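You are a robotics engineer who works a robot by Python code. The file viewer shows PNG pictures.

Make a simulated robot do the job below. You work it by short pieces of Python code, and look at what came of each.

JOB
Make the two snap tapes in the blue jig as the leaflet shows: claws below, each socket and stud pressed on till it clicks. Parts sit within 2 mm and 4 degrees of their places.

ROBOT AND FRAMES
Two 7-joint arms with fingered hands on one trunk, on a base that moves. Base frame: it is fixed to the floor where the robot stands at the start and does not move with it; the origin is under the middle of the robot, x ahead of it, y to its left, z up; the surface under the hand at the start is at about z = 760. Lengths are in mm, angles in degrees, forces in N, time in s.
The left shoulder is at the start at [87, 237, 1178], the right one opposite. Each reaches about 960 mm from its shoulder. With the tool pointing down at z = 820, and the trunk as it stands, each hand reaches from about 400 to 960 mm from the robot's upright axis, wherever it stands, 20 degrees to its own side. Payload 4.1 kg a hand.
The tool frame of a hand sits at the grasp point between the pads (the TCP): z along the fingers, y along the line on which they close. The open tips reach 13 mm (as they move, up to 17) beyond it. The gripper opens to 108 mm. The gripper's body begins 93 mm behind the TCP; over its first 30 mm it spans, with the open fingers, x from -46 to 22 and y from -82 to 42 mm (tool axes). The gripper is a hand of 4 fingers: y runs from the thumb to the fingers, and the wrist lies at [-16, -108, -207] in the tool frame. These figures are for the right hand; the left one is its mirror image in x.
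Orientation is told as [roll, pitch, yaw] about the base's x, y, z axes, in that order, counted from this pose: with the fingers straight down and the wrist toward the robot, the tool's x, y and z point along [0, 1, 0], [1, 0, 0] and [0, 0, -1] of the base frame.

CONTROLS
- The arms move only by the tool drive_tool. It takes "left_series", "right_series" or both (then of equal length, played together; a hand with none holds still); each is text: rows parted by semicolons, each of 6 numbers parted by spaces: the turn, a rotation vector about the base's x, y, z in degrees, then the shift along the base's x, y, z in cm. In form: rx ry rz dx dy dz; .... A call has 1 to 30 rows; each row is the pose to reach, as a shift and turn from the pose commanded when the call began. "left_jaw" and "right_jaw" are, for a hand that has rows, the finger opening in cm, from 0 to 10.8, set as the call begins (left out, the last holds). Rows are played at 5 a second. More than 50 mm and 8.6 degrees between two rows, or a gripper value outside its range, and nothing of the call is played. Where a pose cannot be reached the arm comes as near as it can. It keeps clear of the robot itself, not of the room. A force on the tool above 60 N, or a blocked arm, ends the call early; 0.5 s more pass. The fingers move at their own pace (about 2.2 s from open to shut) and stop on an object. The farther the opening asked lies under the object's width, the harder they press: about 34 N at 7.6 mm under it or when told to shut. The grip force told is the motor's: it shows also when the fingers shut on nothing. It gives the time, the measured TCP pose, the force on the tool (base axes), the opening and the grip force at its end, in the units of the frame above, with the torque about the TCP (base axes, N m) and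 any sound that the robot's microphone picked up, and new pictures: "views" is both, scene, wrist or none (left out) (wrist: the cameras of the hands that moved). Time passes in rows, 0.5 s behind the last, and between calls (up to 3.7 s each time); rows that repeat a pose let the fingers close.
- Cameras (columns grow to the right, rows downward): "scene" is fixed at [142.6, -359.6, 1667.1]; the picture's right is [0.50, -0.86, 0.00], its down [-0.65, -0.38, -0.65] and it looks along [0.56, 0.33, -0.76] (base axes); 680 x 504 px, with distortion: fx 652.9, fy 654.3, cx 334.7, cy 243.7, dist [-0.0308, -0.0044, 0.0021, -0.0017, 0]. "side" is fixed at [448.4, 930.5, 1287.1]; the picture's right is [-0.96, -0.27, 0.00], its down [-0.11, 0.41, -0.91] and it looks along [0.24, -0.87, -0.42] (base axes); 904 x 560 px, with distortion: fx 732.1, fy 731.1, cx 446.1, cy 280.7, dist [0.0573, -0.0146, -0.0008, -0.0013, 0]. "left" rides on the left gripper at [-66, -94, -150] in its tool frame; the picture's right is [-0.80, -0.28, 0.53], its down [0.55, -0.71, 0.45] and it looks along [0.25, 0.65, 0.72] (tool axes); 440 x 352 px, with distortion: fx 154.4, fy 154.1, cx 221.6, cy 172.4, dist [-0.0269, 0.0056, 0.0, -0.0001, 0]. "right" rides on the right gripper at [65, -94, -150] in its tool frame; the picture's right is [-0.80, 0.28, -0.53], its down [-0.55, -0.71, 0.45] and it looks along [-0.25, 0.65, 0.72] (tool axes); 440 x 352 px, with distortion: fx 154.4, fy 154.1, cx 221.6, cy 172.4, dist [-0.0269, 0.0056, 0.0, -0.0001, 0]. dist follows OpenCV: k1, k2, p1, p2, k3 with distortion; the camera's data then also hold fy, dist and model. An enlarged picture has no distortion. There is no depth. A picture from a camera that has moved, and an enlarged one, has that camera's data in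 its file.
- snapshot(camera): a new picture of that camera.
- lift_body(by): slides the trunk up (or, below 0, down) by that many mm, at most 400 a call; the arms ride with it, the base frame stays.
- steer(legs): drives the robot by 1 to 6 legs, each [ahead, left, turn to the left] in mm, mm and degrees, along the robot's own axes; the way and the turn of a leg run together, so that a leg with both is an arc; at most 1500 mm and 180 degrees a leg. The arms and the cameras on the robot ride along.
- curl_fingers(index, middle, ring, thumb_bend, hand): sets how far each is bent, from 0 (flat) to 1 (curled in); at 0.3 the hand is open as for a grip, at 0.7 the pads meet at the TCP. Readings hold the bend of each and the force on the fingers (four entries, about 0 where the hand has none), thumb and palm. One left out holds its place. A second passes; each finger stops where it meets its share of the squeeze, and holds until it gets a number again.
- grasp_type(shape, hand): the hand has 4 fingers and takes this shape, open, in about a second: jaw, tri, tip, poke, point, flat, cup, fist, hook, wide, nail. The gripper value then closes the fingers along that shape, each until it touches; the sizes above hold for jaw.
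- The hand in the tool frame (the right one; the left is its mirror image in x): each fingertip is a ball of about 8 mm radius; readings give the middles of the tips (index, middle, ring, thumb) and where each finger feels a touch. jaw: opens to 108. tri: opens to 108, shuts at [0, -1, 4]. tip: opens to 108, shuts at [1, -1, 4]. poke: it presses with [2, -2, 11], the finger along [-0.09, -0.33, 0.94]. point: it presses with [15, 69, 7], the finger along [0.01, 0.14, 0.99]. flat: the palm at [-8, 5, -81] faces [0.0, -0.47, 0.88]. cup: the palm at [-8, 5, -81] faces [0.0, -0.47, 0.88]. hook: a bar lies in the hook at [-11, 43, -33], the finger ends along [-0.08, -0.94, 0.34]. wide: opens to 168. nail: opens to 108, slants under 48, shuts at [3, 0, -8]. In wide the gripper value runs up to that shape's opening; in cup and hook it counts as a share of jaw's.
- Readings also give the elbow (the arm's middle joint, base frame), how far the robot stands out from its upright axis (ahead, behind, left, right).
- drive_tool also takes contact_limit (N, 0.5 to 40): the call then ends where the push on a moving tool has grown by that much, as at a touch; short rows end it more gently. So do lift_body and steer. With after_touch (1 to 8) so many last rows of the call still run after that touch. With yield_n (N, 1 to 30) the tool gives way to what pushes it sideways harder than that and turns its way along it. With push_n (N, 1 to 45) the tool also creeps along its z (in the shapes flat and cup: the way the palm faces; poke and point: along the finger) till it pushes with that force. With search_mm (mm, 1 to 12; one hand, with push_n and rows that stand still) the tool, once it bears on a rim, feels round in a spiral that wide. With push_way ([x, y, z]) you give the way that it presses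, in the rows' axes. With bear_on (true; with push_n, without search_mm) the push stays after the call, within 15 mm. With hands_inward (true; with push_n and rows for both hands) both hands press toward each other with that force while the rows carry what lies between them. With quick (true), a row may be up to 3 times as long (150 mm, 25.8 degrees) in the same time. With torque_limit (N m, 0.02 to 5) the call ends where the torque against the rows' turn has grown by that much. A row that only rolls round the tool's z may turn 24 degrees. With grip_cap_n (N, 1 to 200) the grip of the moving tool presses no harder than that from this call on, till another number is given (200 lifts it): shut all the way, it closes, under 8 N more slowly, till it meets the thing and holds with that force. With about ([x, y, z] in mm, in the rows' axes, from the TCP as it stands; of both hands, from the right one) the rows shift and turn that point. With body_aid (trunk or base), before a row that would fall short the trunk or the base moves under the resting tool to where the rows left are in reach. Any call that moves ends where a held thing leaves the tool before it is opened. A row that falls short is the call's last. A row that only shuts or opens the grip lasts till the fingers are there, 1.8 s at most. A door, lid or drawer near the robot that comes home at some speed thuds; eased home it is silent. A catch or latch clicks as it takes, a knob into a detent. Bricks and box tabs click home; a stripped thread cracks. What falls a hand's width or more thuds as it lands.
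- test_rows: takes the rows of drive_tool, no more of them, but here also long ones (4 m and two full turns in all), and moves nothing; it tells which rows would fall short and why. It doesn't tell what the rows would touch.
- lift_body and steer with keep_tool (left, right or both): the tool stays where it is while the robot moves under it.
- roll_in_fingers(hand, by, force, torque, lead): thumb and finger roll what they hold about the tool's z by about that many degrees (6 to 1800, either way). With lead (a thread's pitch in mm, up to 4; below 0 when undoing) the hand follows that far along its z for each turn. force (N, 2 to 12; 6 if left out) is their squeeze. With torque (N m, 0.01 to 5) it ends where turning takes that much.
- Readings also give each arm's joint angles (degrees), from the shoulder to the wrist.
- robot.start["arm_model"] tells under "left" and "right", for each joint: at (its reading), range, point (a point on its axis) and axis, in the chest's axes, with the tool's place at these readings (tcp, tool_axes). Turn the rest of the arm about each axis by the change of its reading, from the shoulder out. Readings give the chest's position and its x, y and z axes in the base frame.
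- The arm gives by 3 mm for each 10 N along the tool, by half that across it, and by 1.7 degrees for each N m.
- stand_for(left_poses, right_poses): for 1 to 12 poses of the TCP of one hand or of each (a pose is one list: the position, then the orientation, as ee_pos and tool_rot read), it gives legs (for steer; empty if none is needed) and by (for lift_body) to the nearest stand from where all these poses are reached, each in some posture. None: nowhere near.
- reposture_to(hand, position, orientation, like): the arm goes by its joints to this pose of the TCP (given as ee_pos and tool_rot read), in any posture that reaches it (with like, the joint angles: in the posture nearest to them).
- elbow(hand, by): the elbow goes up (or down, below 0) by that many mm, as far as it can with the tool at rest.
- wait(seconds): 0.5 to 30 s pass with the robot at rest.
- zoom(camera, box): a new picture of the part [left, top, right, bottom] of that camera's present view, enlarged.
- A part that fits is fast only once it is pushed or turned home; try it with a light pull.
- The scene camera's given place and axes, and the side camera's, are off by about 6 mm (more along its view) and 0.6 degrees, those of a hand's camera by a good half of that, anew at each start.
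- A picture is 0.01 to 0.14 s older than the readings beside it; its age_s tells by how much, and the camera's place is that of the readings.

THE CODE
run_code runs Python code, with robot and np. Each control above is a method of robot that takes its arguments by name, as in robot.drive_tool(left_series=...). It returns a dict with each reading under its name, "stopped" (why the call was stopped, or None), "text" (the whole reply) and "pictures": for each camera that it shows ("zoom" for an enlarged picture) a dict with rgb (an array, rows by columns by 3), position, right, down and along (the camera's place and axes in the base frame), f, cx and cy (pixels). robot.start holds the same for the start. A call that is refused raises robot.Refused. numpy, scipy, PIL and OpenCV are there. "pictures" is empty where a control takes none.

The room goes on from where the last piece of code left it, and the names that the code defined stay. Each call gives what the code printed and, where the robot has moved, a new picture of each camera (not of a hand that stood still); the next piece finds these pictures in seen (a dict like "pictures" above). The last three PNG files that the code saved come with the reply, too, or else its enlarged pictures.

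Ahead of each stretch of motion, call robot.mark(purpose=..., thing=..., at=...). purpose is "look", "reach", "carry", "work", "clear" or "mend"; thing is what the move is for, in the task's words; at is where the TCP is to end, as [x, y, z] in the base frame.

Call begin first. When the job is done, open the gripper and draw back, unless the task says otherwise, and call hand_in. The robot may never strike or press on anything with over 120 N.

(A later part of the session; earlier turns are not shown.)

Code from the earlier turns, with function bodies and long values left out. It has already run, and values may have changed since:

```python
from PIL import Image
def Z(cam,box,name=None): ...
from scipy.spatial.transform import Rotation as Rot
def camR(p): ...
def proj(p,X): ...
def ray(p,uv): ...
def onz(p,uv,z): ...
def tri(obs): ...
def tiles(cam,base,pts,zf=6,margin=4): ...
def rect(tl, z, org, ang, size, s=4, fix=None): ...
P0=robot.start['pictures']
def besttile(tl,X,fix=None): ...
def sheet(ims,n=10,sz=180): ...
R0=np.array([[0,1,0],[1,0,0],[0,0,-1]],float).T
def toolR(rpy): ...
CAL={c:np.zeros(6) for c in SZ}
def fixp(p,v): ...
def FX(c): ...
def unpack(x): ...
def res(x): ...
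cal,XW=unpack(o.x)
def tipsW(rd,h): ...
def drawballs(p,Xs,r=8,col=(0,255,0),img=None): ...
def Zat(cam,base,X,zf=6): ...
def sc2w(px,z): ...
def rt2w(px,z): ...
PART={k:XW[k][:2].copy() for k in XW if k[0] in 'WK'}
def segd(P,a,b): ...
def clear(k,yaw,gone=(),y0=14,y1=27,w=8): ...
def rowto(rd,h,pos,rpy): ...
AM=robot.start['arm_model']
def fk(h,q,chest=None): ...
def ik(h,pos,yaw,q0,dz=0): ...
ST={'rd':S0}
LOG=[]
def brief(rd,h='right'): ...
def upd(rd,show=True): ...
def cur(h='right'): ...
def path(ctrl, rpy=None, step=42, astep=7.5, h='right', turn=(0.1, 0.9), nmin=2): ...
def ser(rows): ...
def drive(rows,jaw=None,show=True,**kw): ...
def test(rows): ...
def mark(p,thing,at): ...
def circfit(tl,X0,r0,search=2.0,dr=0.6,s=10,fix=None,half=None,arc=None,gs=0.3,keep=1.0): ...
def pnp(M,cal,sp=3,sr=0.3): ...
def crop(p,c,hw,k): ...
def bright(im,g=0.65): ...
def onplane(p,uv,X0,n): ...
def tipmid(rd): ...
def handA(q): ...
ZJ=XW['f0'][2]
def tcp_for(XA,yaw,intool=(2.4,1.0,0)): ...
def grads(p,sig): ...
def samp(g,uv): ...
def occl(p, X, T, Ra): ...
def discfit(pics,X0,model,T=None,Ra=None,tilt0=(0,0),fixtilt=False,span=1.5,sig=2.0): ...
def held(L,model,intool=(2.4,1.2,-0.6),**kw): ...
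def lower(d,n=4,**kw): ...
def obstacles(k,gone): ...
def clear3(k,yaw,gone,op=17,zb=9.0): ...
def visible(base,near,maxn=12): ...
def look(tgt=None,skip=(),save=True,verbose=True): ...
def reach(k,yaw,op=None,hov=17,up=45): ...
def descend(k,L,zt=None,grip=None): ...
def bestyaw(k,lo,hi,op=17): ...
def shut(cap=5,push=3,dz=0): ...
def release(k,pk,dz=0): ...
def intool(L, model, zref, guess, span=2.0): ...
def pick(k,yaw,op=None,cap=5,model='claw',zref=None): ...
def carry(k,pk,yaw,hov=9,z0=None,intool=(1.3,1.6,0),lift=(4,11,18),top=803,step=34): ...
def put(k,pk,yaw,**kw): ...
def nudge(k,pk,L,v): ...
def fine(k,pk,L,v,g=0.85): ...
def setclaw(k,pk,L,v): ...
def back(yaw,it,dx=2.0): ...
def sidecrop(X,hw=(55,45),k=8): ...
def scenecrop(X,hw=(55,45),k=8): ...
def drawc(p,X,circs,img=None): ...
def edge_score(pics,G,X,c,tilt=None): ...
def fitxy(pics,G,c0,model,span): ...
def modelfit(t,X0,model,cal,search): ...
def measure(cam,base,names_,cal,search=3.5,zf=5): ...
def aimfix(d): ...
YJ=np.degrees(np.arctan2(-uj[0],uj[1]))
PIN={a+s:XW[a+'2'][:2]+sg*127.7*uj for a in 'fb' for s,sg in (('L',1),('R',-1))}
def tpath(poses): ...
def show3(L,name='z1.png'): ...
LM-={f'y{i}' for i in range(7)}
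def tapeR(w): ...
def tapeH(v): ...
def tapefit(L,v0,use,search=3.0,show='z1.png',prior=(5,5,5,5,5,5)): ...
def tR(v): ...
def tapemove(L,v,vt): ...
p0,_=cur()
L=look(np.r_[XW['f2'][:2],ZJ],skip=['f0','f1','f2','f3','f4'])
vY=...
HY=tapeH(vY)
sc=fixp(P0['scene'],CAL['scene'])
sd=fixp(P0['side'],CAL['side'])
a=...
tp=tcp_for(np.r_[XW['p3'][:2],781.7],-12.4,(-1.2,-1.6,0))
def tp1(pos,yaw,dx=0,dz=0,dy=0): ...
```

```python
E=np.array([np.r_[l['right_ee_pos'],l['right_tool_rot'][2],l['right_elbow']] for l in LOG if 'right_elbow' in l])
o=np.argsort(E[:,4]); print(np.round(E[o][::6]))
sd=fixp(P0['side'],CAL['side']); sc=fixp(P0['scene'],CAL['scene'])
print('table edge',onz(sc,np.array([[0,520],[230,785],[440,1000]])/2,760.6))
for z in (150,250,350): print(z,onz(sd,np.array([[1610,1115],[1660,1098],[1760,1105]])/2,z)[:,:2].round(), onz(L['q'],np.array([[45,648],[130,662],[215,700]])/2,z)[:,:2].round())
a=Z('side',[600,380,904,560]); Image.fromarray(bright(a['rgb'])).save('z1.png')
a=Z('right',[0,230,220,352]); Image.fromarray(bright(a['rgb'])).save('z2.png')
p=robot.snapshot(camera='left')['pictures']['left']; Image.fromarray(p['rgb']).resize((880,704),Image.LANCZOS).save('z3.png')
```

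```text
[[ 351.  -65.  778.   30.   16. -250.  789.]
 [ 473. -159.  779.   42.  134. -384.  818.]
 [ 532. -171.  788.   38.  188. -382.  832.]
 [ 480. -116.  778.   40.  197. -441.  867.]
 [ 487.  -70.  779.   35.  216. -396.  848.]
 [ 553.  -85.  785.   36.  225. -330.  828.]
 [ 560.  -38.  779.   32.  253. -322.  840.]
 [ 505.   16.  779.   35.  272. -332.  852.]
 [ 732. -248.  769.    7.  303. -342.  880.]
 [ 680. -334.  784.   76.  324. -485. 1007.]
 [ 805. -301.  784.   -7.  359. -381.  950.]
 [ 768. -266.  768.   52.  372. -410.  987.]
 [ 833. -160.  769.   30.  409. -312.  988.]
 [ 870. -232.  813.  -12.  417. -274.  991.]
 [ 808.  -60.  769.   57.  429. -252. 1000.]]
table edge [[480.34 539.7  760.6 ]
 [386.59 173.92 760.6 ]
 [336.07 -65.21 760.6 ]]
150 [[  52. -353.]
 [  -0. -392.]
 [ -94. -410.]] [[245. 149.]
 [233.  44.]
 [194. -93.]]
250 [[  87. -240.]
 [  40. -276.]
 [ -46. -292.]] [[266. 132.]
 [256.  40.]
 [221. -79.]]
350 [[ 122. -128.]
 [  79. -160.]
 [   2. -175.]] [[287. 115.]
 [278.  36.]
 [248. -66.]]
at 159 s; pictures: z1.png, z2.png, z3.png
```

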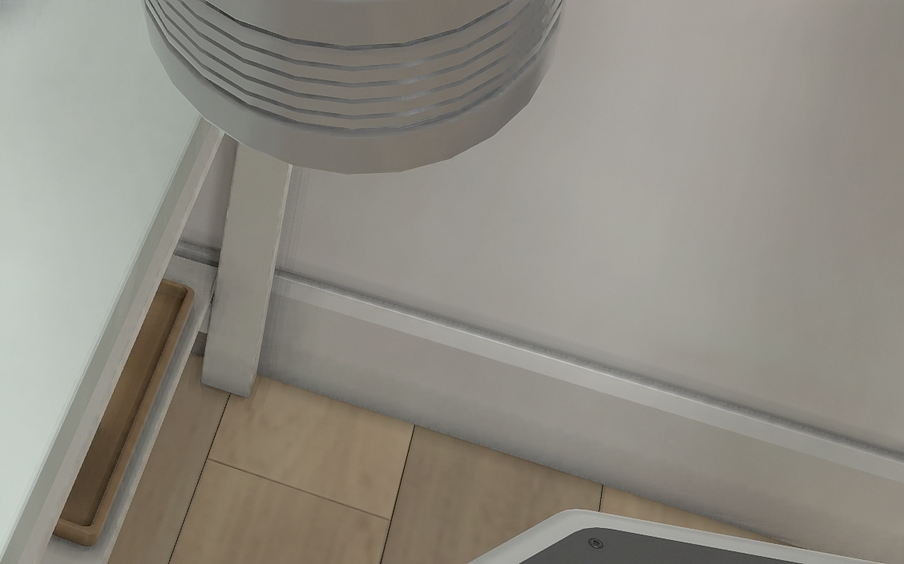

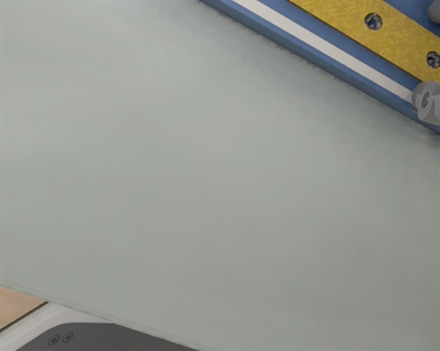

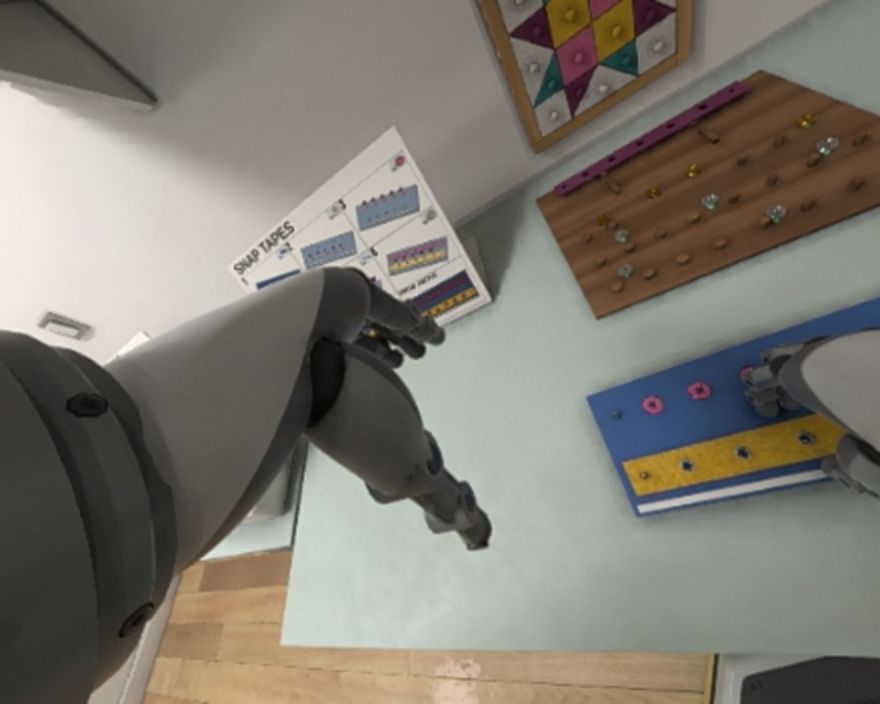

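```python
p0,_=cur(); hov=np.r_[tp[0]-55,tp[1],811]
mark('reach','purple tape',tp)
rows=path([p0+[0,0,42],np.r_[hov[:2]+[-60,20],832],hov],[0,0,-12.2],step=44,turn=(0.15,0.85))
rows=np.vstack([[0,0,0,0,0,0.7],rows[1:]]) if rows[0,5]<0.7 else rows
print(np.round(rows[:4,3:]*10,1))
if test(rows):
    rd=drive(rows)
    if rd['stopped'] is None and abs(rd['right_ee_pos'][2]-811)<5:
        rd=upd(robot.steer(legs=[[55,0,0]])); print(rd['robot x, y, heading'])
        L=look(np.r_[XW['p3'][:2],780.18])
        show3(L)
```

```text
[[  4.9  -2.3  13.2]
 [ 21.2 -10.1  24.8]
 [ 45.5 -21.8  32.6]
 [ 75.6 -36.2  37.7]]
test: every row is in reach
t=162.2 pos=[876.1, -244.4, 809.6] rot=[0.4, 0.2, -12.5] F=[0.5, -0.4, -0.9] T=[-0.02, 0.0, -0.02] w=38.3 g=0.0 stop=None
   tips=[[9.2, 26.7, 4.2], [-8.8, 27.4, 3.9], [-26.6, -8.7, -60.5], [-2.1, -27.5, 2.8]] ff=[0.0, 0.0, 0.0, 0.0, 0.0, 0.0] q=[57.3, 17.5, -26.3, 46.0, 17.4, -62.9, 37.6] chest=[5.7, -0.9, 1168.4] 
   right joints allow a turn about the tool's z of: [30.0, -40.0]
t=163.8 pos=[929.8, -244.1, 811.7] rot=[0.4, 0.1, -12.4] F=[0.3, 0.3, -0.1] T=[-0.02, -0.01, -0.01] w=38.3 g=0.0 stop=None
   tips=[[9.2, 26.7, 4.2], [-8.8, 27.4, 3.9], [-26.6, -8.7, -60.5], [-2.1, -27.5, 2.8]] ff=[0.0, 0.0, 0.0, 0.0, 0.0, 0.1] q=[57.2, 17.5, -26.3, 46.1, 17.2, -62.9, 37.7] chest=[58.7, -0.1, 1168.6] 
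   
[52.5, 0.8, 0.3]
 pnp n=8 bad=[] maxerr=0.22 [-0.38  0.93  2.03 -0.05 -0.21 -0.04] A-read [-2.17  0.48 -1.48] TCP A [ 927.63 -243.62  810.22] rot [  0.34   0.29 -12.58]
 target in tool [-0.37  0.45 30.03]
at 164 s; pictures: scene, right, left, side, z1.png
```

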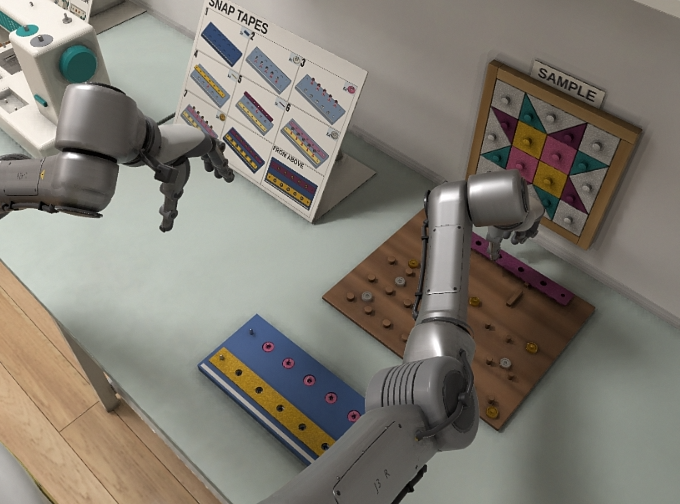

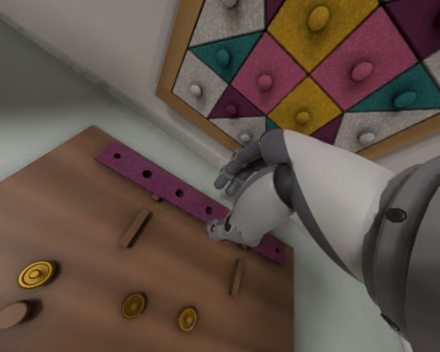

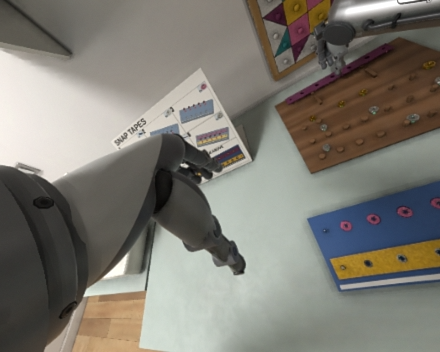

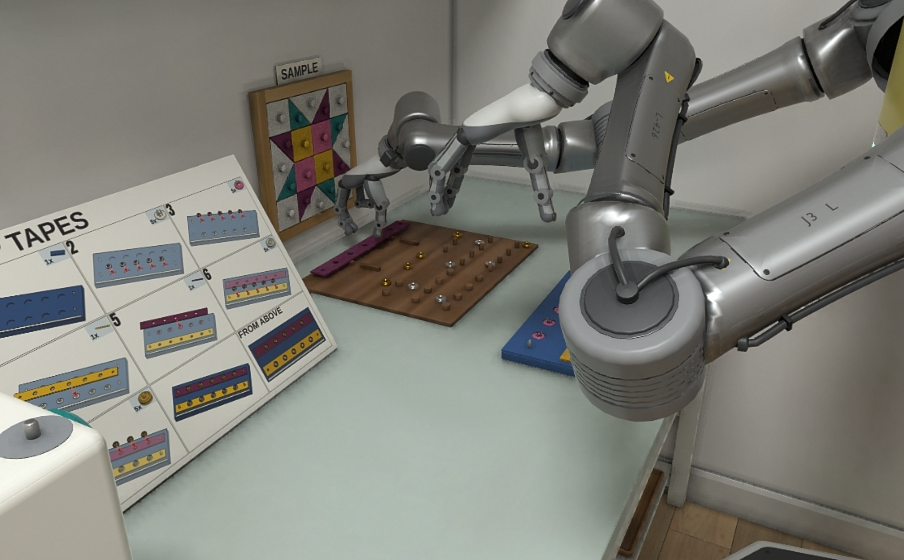

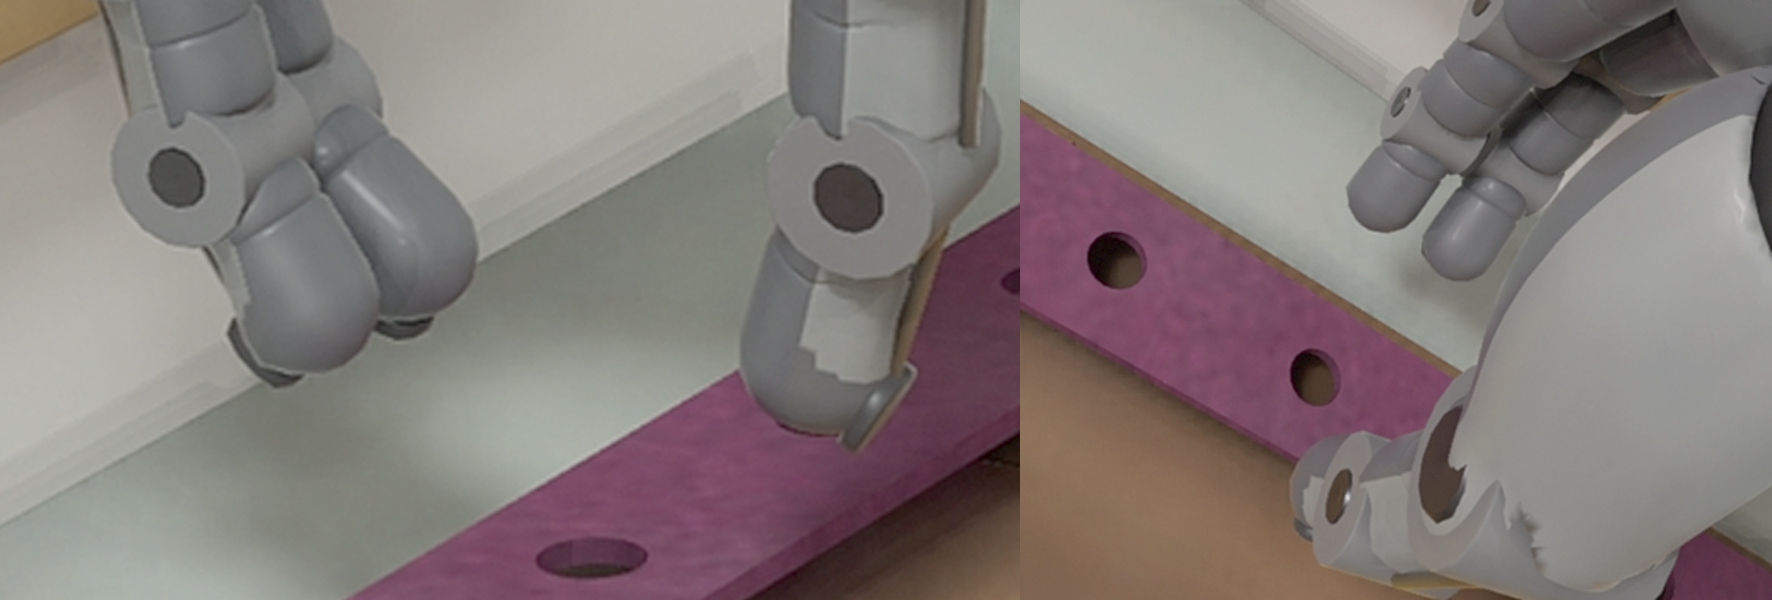

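```python
Rt=toolR([0,0,-12.4]); rv=Rot.from_matrix(Rt@L['Ra'].T).as_rotvec(degrees=True)
d=np.r_[XW['p3'][:2],781.8]-Rt@np.array([-1.2,-0.5,0])-L['pa']; print(d,rv)
n=5; t=np.arange(1,n+1)/n; a=np.clip(t*2.2,0,1); z=0.4*t+0.6*np.sin(t*np.pi/2)
rows=np.c_[a[:,None]*rv,a*d[0]/10,a*d[1]/10,z*d[2]/10]
if test(rows):
    rd=drive(rows,contact_limit=5)
    L=look(np.r_[XW['p3'][:2],780.18]); show3(L)
```

```text
[  1.     0.81 -28.42] [-0.39 -0.21  0.18]
test: every row is in reach
t=165.5 pos=[931.8, -243.6, 781.1] rot=[-0.1, -0.1, -12.4] F=[-0.8, 0.0, 0.6] T=[-0.04, 0.0, 0.01] w=38.3 g=0.1 stop=None
   tips=[[9.2, 26.7, 4.2], [-8.8, 27.4, 3.9], [-26.6, -8.7, -60.5], [-2.1, -27.5, 2.8]] ff=[0.0, 0.1, 0.1, 0.0, 0.0, 0.1] q=[57.2, 16.0, -27.5, 41.1, 16.5, -58.2, 38.2] chest=[59.1, 0.1, 1168.6] 
   right joints allow a turn about the tool's z of: [30.0, -40.0]
 pnp n=6 bad=[] maxerr=0.11 [-1.09  1.97 -0.88  0.   -0.12  0.07] A-read [-3.53  0.52  1.63] TCP A [ 928.27 -243.08  782.73] rot [ -0.04  -0.05 -12.59]
 target in tool [-0.85 -0.21  2.55]
at 166 s; pictures: scene, right, side, z1.png
```

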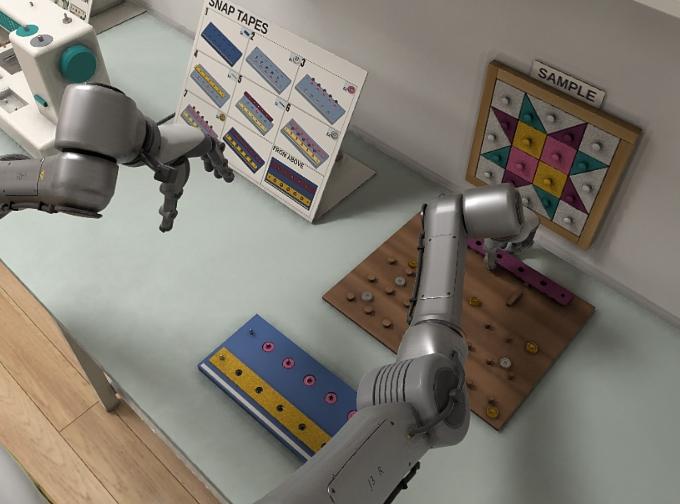

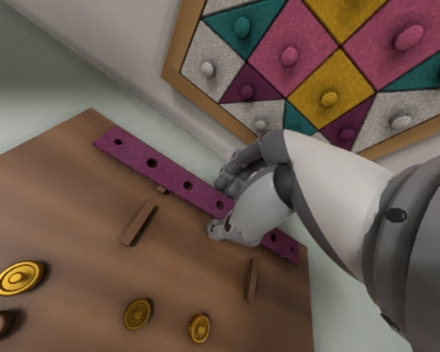

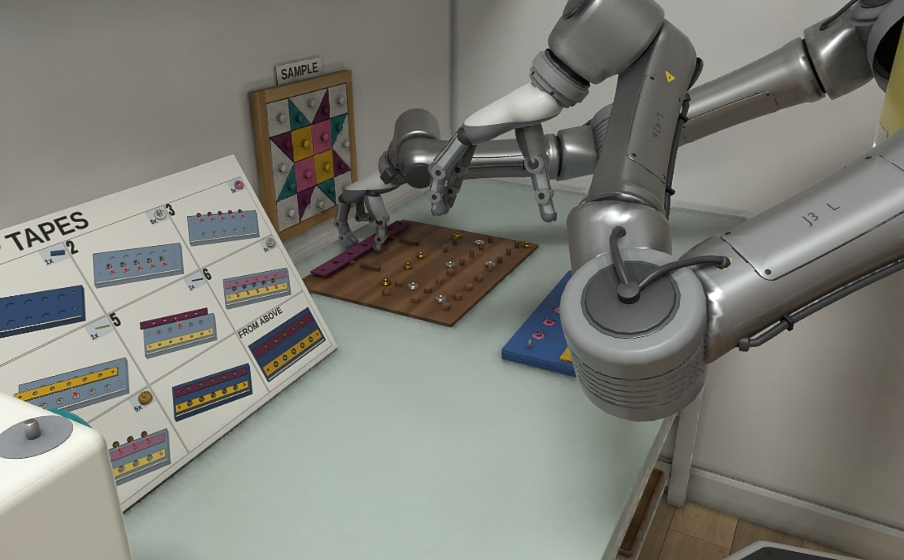

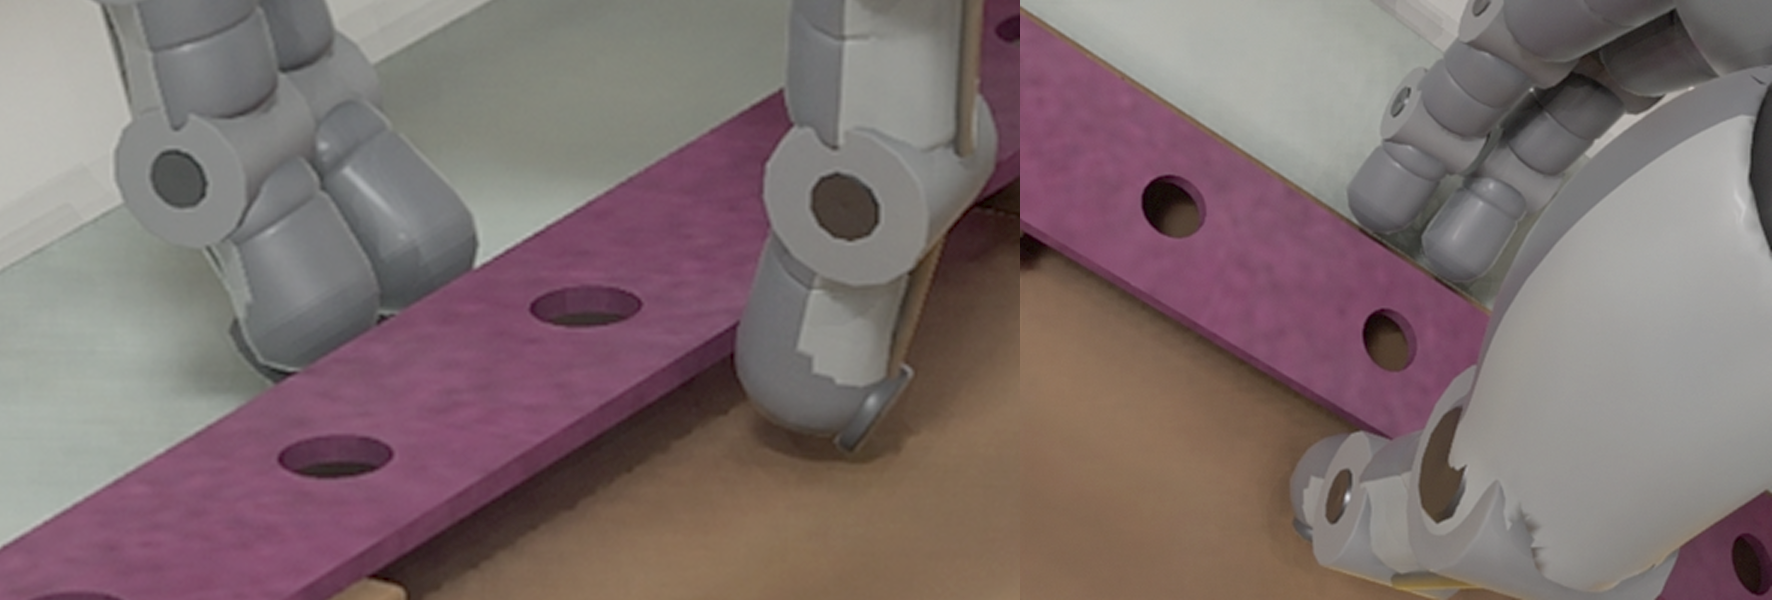

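```python
rd=drive(np.zeros((3,6)),jaw=0,grip_cap_n=9)
for i in range(7): LM.discard(f'p{i}')
ff=rd['right_finger forces']
if min(ff[0],ff[1])>2 and ff[4]>5 and rd['right_gripper_width']>22:
    tgtP=tcp_for(np.r_[XW['b2'][:2],ZJ+8],-10.4,(-1.2,-1.6,5.5)); mark('carry','purple tape',tgtP)
    rows=np.zeros((4,6)); rows[:,5]=[0.4,1.1,2.2,3.4]; rows[:,3]=[0,0,-0.1,-0.5]
    rd=drive(rows)
L=look(None)
c0=L['pa']+L['Ra']@np.array([-1.0,-1.6,2.6])
vP=tapefit(L,np.r_[c0,0.5,0,-13.2],{'side':[0,1,2,3,5,6],'scene':[4,5,6],'right':[0,1,2,3,5,6]},search=4)
```

```text
t=167.2 pos=[931.8, -243.7, 781.1] rot=[-0.1, -0.2, -12.5] F=[1.1, -0.1, 1.2] T=[0.02, -0.03, -0.03] w=28.9 g=9.0 stop=None
   tips=[[9.0, 22.9, 4.3], [-10.7, 23.3, 3.3], [-26.8, -6.4, -68.9], [-1.5, -21.0, 3.2]] ff=[4.0, 3.9, 0.0, 0.1, 7.8, 0.1] q=[57.2, 16.0, -27.5, 41.1, 16.5, -58.2, 38.2] chest=[59.1, 0.1, 1168.6] 
   left_mean force: [-0.14, 0.11, 0.1] | right_mean force: [-0.15, 0.14, 0.27] | right_touch: [[8.7, 17.9, 4.0], [-9.7, 16.8, 3.9], -, [-0.5, -15.7, 2.1]] | right joints allow a turn about the tool's z of: [30.0, -40.0]
t=168.5 pos=[926.8, -245.2, 816.1] rot=[-0.1, -0.2, -12.5] F=[0.1, -0.9, -0.2] T=[-0.01, -0.02, -0.02] w=28.8 g=9.2 stop=None
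   tips=[[9.0, 22.9, 4.3], [-10.7, 23.3, 3.3], [-27.6, -5.4, -71.7], [-1.5, -21.0, 3.2]] ff=[3.9, 3.9, 0.0, 0.1, 7.7, 0.0] q=[56.3, 17.8, -25.6, 48.8, 16.1, -64.7, 37.9] chest=[59.0, -0.1, 1168.6] 
   right_touch: [[8.8, 16.7, 4.0], [-9.4, 17.8, 4.0], -, [-0.9, -15.7, 2.5]] | right joints allow a turn about the tool's z of: [40.0, -50.0]
 pnp n=3 bad=[] maxerr=0.08 [-1.38  1.39 -0.7   0.02 -0.24  0.09] A-read [-4.    1.03  0.39] TCP A [ 922.8  -244.17  816.49] rot [ -0.02   0.01 -12.64]
 tape [ 923.5  -244.99  814.01   -0.21   -0.    -12.97] {'si0': np.float64(0.42), 'si1': np.float64(0.03), 'si2': np.float64(0.46), 'si3': np.float64(0.59), 'si5': np.float64(0.57), 'si6': np.float64(0.35), 'sc4': np.float64(0.74), 'sc5': np.float64(0.39), 'sc6': np.float64(0.09), 'ri0': np.float64(0.36), 'ri1': np.float64(0.07), 'ri2': np.float64(0.36), 'ri3': np.float64(0.7), 'ri5': np.float64(0.34), 'ri6': np.float64(0.25)}
 in tool [-0.64  0.86  2.48] ends [[ 952.15 -120.54  813.56]
 [ 894.85 -369.43  814.47]]
at 169 s; pictures: scene, right, side, z1.png
```

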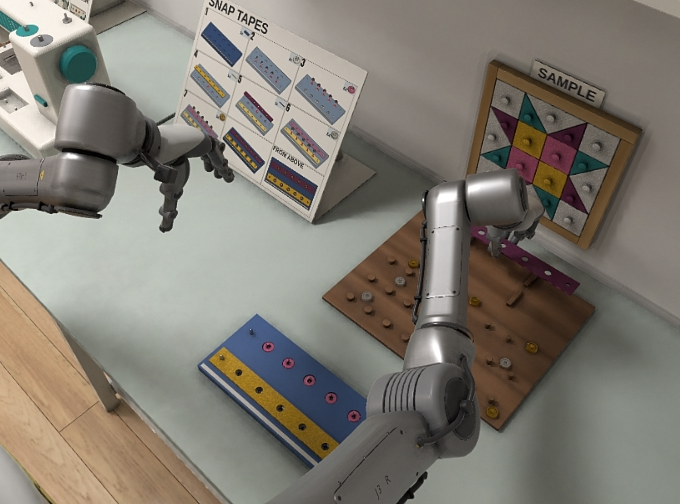

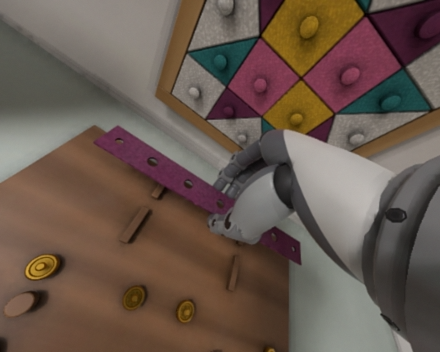

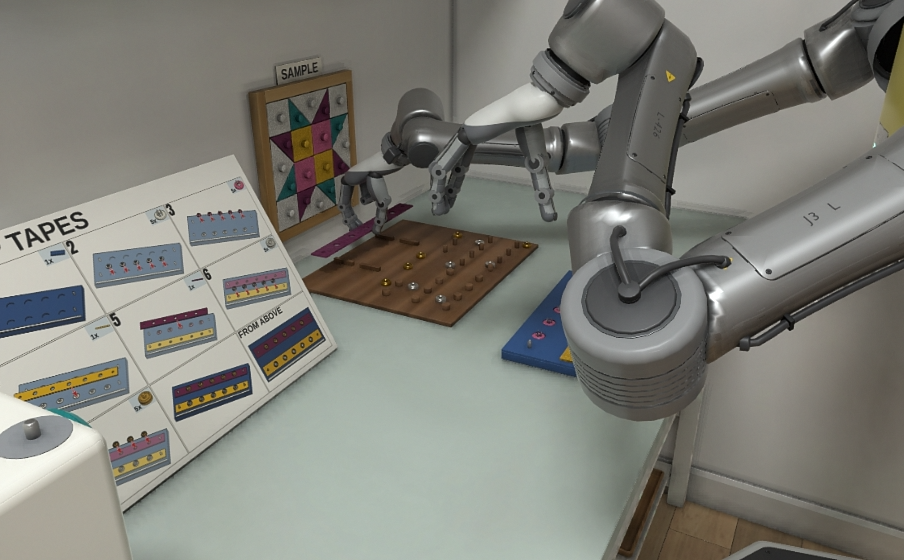

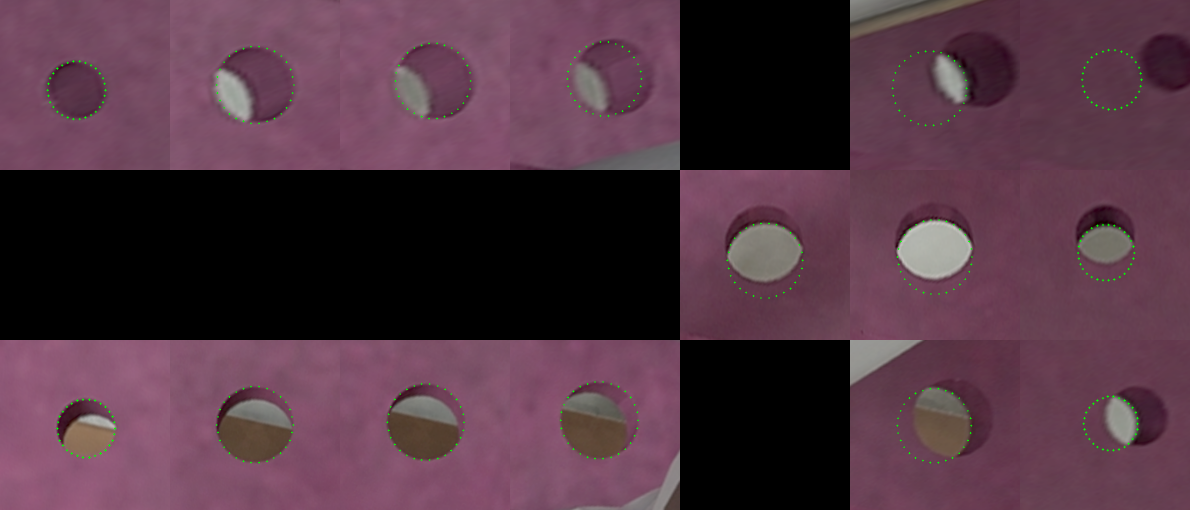

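```python
L=look(None)
vP=tapefit(L,np.r_[923.6,-245,815.0,-1.2,0,-12.9],{'side':[0,1,2,3,5,6],'scene':[4,5,6],'right':[0,1,2,3,5,6]},search=1.6)
a=sidecrop(np.array([923,-245,812.]),(200,120),2.5); Image.fromarray(bright(a['rgb'])).save('z2.png')
```

```text
pnp n=3 bad=[] maxerr=0.08 [-1.39  1.4  -0.69  0.02 -0.24  0.08] A-read [-4.    1.03  0.37] TCP A [ 922.8  -244.17  816.47] rot [ -0.02   0.01 -12.64]
 tape [ 923.53 -244.95  815.09   -0.87   -0.    -12.94] {'si0': np.float64(0.04), 'si1': np.float64(0.06), 'si2': np.float64(0.02), 'si3': np.float64(0.07), 'si5': np.float64(0.07), 'si6': np.float64(0.06), 'sc4': np.float64(0.05), 'sc5': np.float64(0.06), 'sc6': np.float64(0.03), 'ri0': np.float64(0.11), 'ri1': np.float64(0.02), 'ri2': np.float64(0.06), 'ri3': np.float64(0.05), 'ri5': np.float64(0.11), 'ri6': np.float64(0.04)}
 in tool [-0.6   0.89  1.38] ends [[ 952.12 -120.5   813.15]
 [ 894.94 -369.39  817.02]]
at 169 s; pictures: z1.png, z2.png
```

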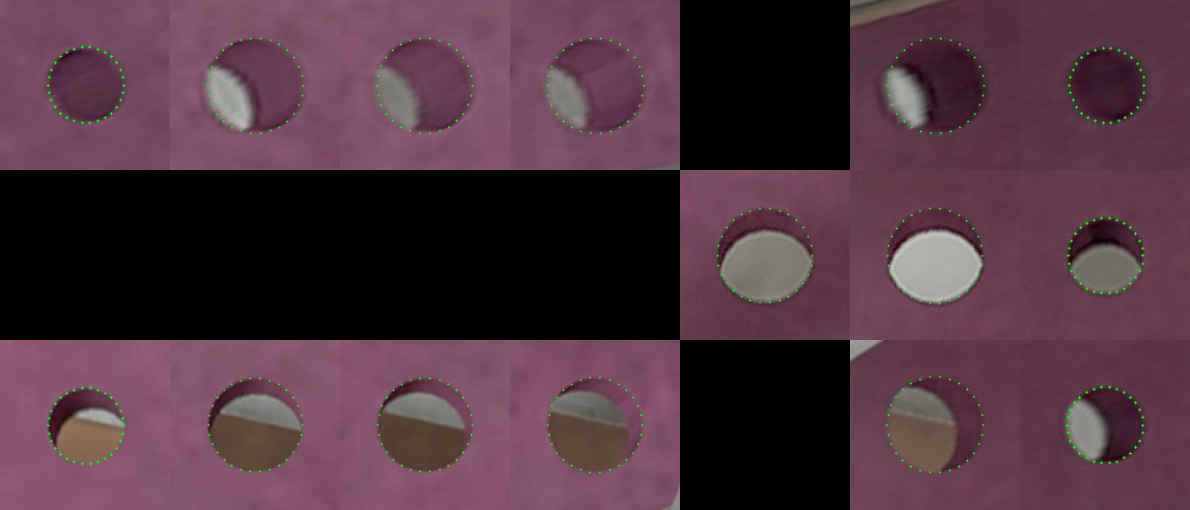

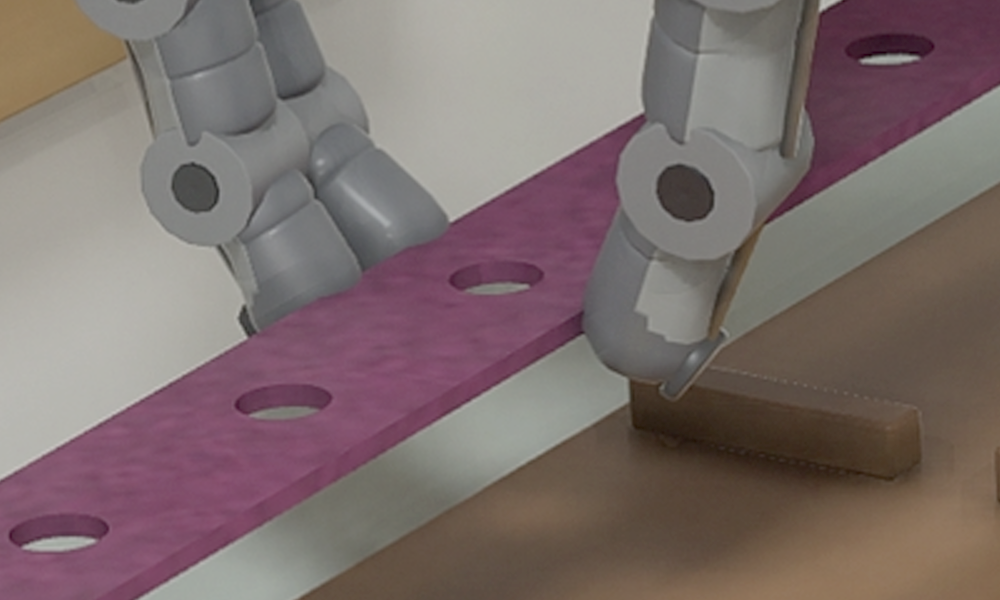

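```python
rel=dict(c=L['Ra'].T@(vP[:3]-L['pa']),R=Rot.from_matrix(L['Ra'].T)*tR(vP))
rd=upd(robot.steer(legs=[[-54,0,0]])); print(rd['robot x, y, heading'])
L=look(None)
c0=L['pa']+L['Ra']@rel['c']
vP=tapefit(L,np.r_[c0,-0.87,0,-12.94+rd['right_tool_rot'][2]+12.5],{'side':[0,1,2,3,5,6],'scene':[4,5,6],'right':[0,1,2,3,5,6]},search=1.6)
```

```text
t=170.1 pos=[872.2, -244.2, 813.7] rot=[-0.1, -0.1, -12.4] F=[0.5, 0.2, -0.8] T=[0.0, 0.01, -0.01] w=29.0 g=9.2 stop=None
   tips=[[8.5, 21.9, 4.5], [-9.3, 22.7, 3.6], [-27.6, -5.4, -71.7], [-1.5, -21.0, 3.2]] ff=[3.7, 3.7, 0.0, 0.1, 7.3, 0.0] q=[56.4, 17.7, -25.7, 48.6, 16.2, -64.6, 37.8] chest=[6.6, 0.3, 1168.6] 
   right_touch: [[9.5, 16.4, 3.5], [-9.3, 16.9, 3.6], -, [-1.4, -15.1, 2.5]]
[0.1, 0.5, 0.0]
 pnp n=6 bad=[] maxerr=0.18 [-0.13  2.05 -1.91  0.05 -0.2   0.15] A-read [-3.72  0.15  3.15] TCP A [ 868.48 -244.05  816.85] rot [ -0.02   0.06 -12.63]
 tape [ 868.77 -244.7   815.76   -1.08    0.    -12.66] {'si0': np.float64(0.03), 'si1': np.float64(0.08), 'si2': np.float64(0.15), 'si3': np.float64(0.14), 'si5': np.float64(0.35), 'si6': np.float64(0.24), 'sc4': np.float64(0.07), 'sc5': np.float64(0.07), 'sc6': np.float64(0.01), 'ri0': np.float64(0.25), 'ri1': np.float64(0.09), 'ri2': np.float64(0.08), 'ri3': np.float64(0.16), 'ri5': np.float64(0.27), 'ri6': np.float64(0.28)}
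 in tool [-0.57  0.43  1.09] ends [[ 896.75 -120.13  813.35]
 [ 840.8  -369.28  818.17]]
at 170 s; pictures: scene, right, left, side, z1.png
```

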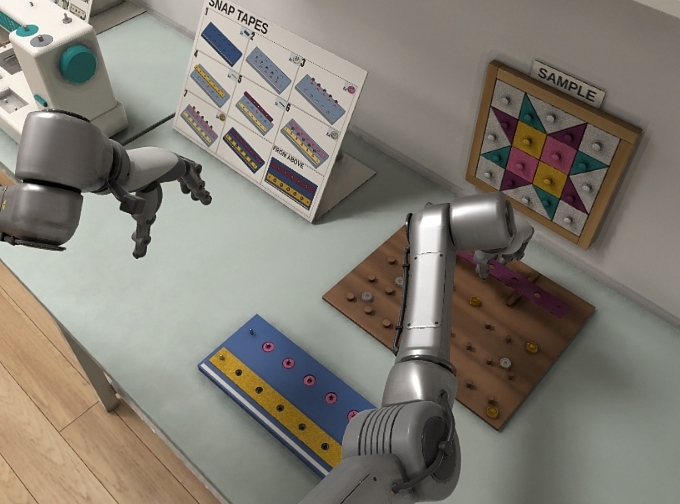

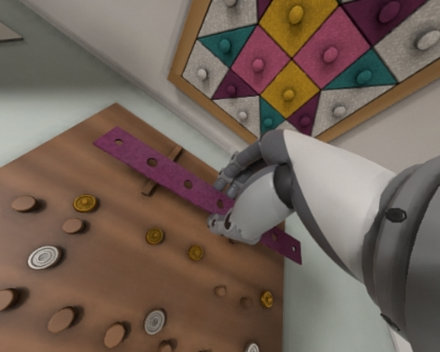

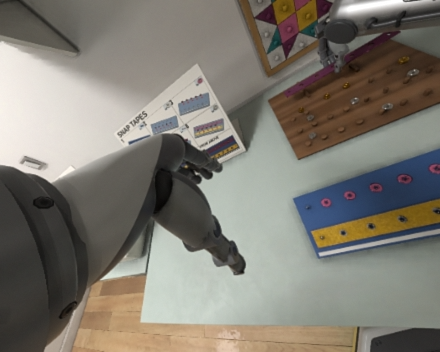

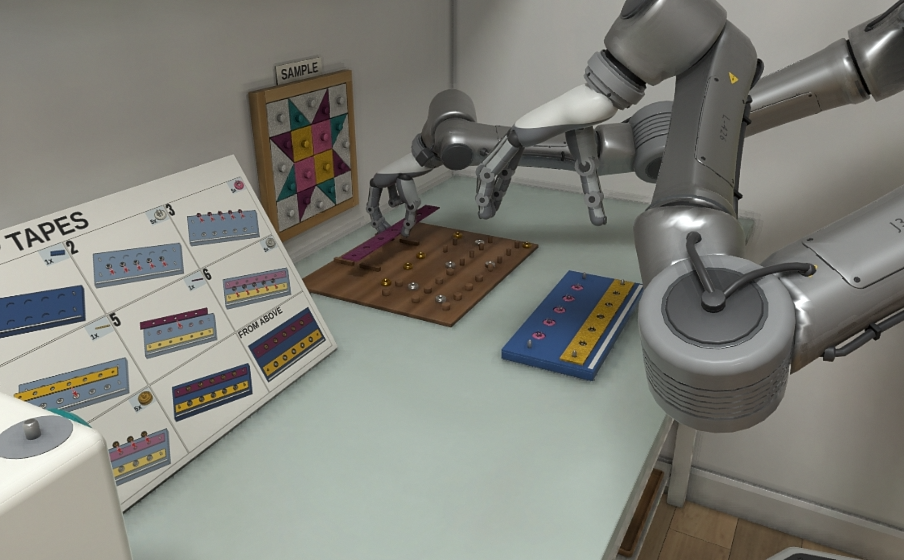

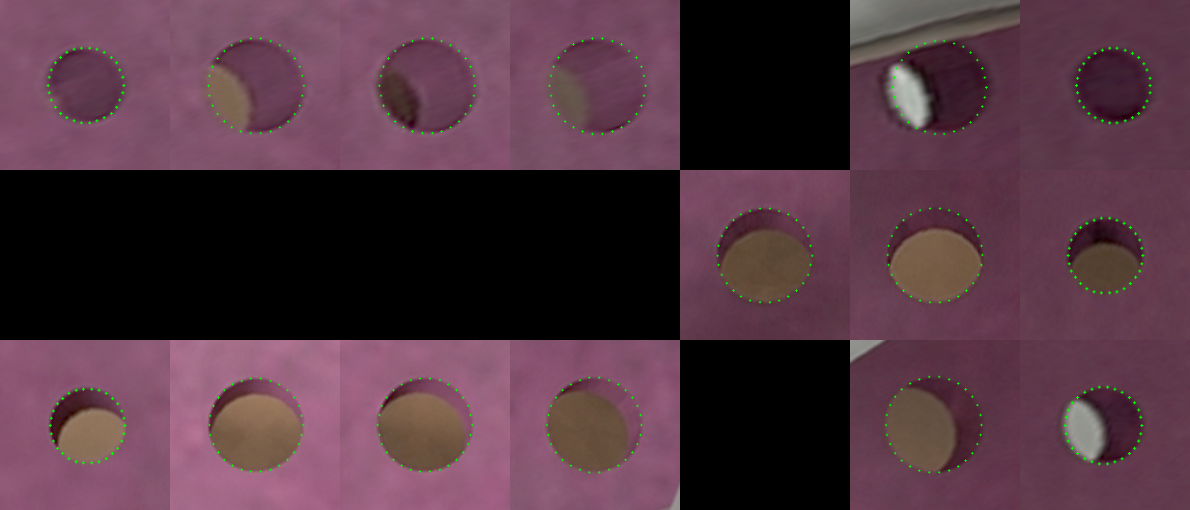

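```python
vt=np.r_[XW['b2'][:2]+[-0.4,-0.5],ZJ+3+16.5,-0.4,vP[4],YJ]
dR,d=tapemove(L,vP,vt); p0,r0=cur()
rpy=Rot.from_matrix(dR.as_matrix()@toolR(r0)@R0.T).as_euler('xyz',degrees=True); tgt=p0+d; print(rpy,tgt)
rows=path([np.r_[p0[:2]+[-40,18],821],np.r_[tgt[:2]+[8,-3],824],tgt],rpy,step=32,turn=(0.1,0.8))
if test(rows):
    rd=drive(rows); print(rd['right_elbow'])
    for i in range(5): LM.discard(f'b{i}')
    L=look(np.r_[XW['b2'][:2],ZJ])
    c0=L['pa']+L['Ra']@np.array([-0.6,0.5,1.3])
    vP=tapefit(L,np.r_[c0,-0.2,0,-11.3],{'side':[0,1,2,3,4],'scene':[0,4,5,6],'right':[0,1,2,3,5,6]},search=2.5,show='z2.png')
    print(tapeH(vP)[0]-np.r_[PIN['bL'],ZJ+3],tapeH(vP)[6]-np.r_[PIN['bR'],ZJ+3])
    a=fixp(Zat('side',fixp(P0['side'],CAL['side']),[np.r_[XW['b2'][:2],795]],4),CAL['side']); Image.fromarray(bright(a['rgb'])).save('z1.png')
```

```text
[  0.58  -0.1  -10.96] [551.17 -79.93 795.56]
test: every row is in reach
t=174.0 pos=[552.0, -79.8, 797.9] rot=[0.6, -0.2, -10.8] F=[0.0, 0.5, -0.8] T=[0.0, 0.02, 0.02] w=26.7 g=9.5 stop=None
   tips=[[9.7, 21.8, 3.4], [-9.3, 22.7, 3.6], [-27.6, -5.4, -71.7], [-0.9, -22.2, 3.1]] ff=[3.7, 3.3, 0.1, 0.0, 7.1, 0.0] q=[22.2, 12.1, -42.7, 116.8, -8.1, -103.8, 57.5] chest=[3.7, -0.1, 1167.5] 
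   right_touch: [[10.2, 16.0, 3.8], [-8.7, 16.2, 4.2], -, [-1.2, -15.7, 3.4]] | right joints allow a turn about the tool's z of: [30.0, -280.0]
[245.1, -286.4, 827.0]
 pnp n=7 bad=[] maxerr=0.12 [-1.4   0.58  0.26  0.13 -0.11  0.15] A-read [-2.75  1.06 -0.14] TCP A [549.25 -78.74 797.76] rot [  0.63  -0.06 -10.99]
 target in tool [-1.57 -0.86 19.63]
 tape [549.32 -79.24 795.93   0.18  -0.   -10.25] {'si0': np.float64(0.07), 'si1': np.float64(0.04), 'si2': np.float64(0.03), 'si3': np.float64(0.04), 'si4': np.float64(0.02), 'sc0': np.float64(1.25), 'sc4': np.float64(0.06), 'sc5': np.float64(0.01), 'sc6': np.float64(0.07), 'ri0': np.float64(0.1), 'ri1': np.float64(0.06), 'ri2': np.float64(0.07), 'ri3': np.float64(0.05), 'ri5': np.float64(0.01), 'ri6': np.float64(0.08)}
 in tool [-0.5   0.16  1.82] ends [[ 572.04   46.42  796.32]
 [ 526.6  -204.9   795.54]]
[-0.97  1.07 15.21] [ 3.28  0.27 14.43]
at 174 s; pictures: scene, right, side, z2.png, z1.png
```

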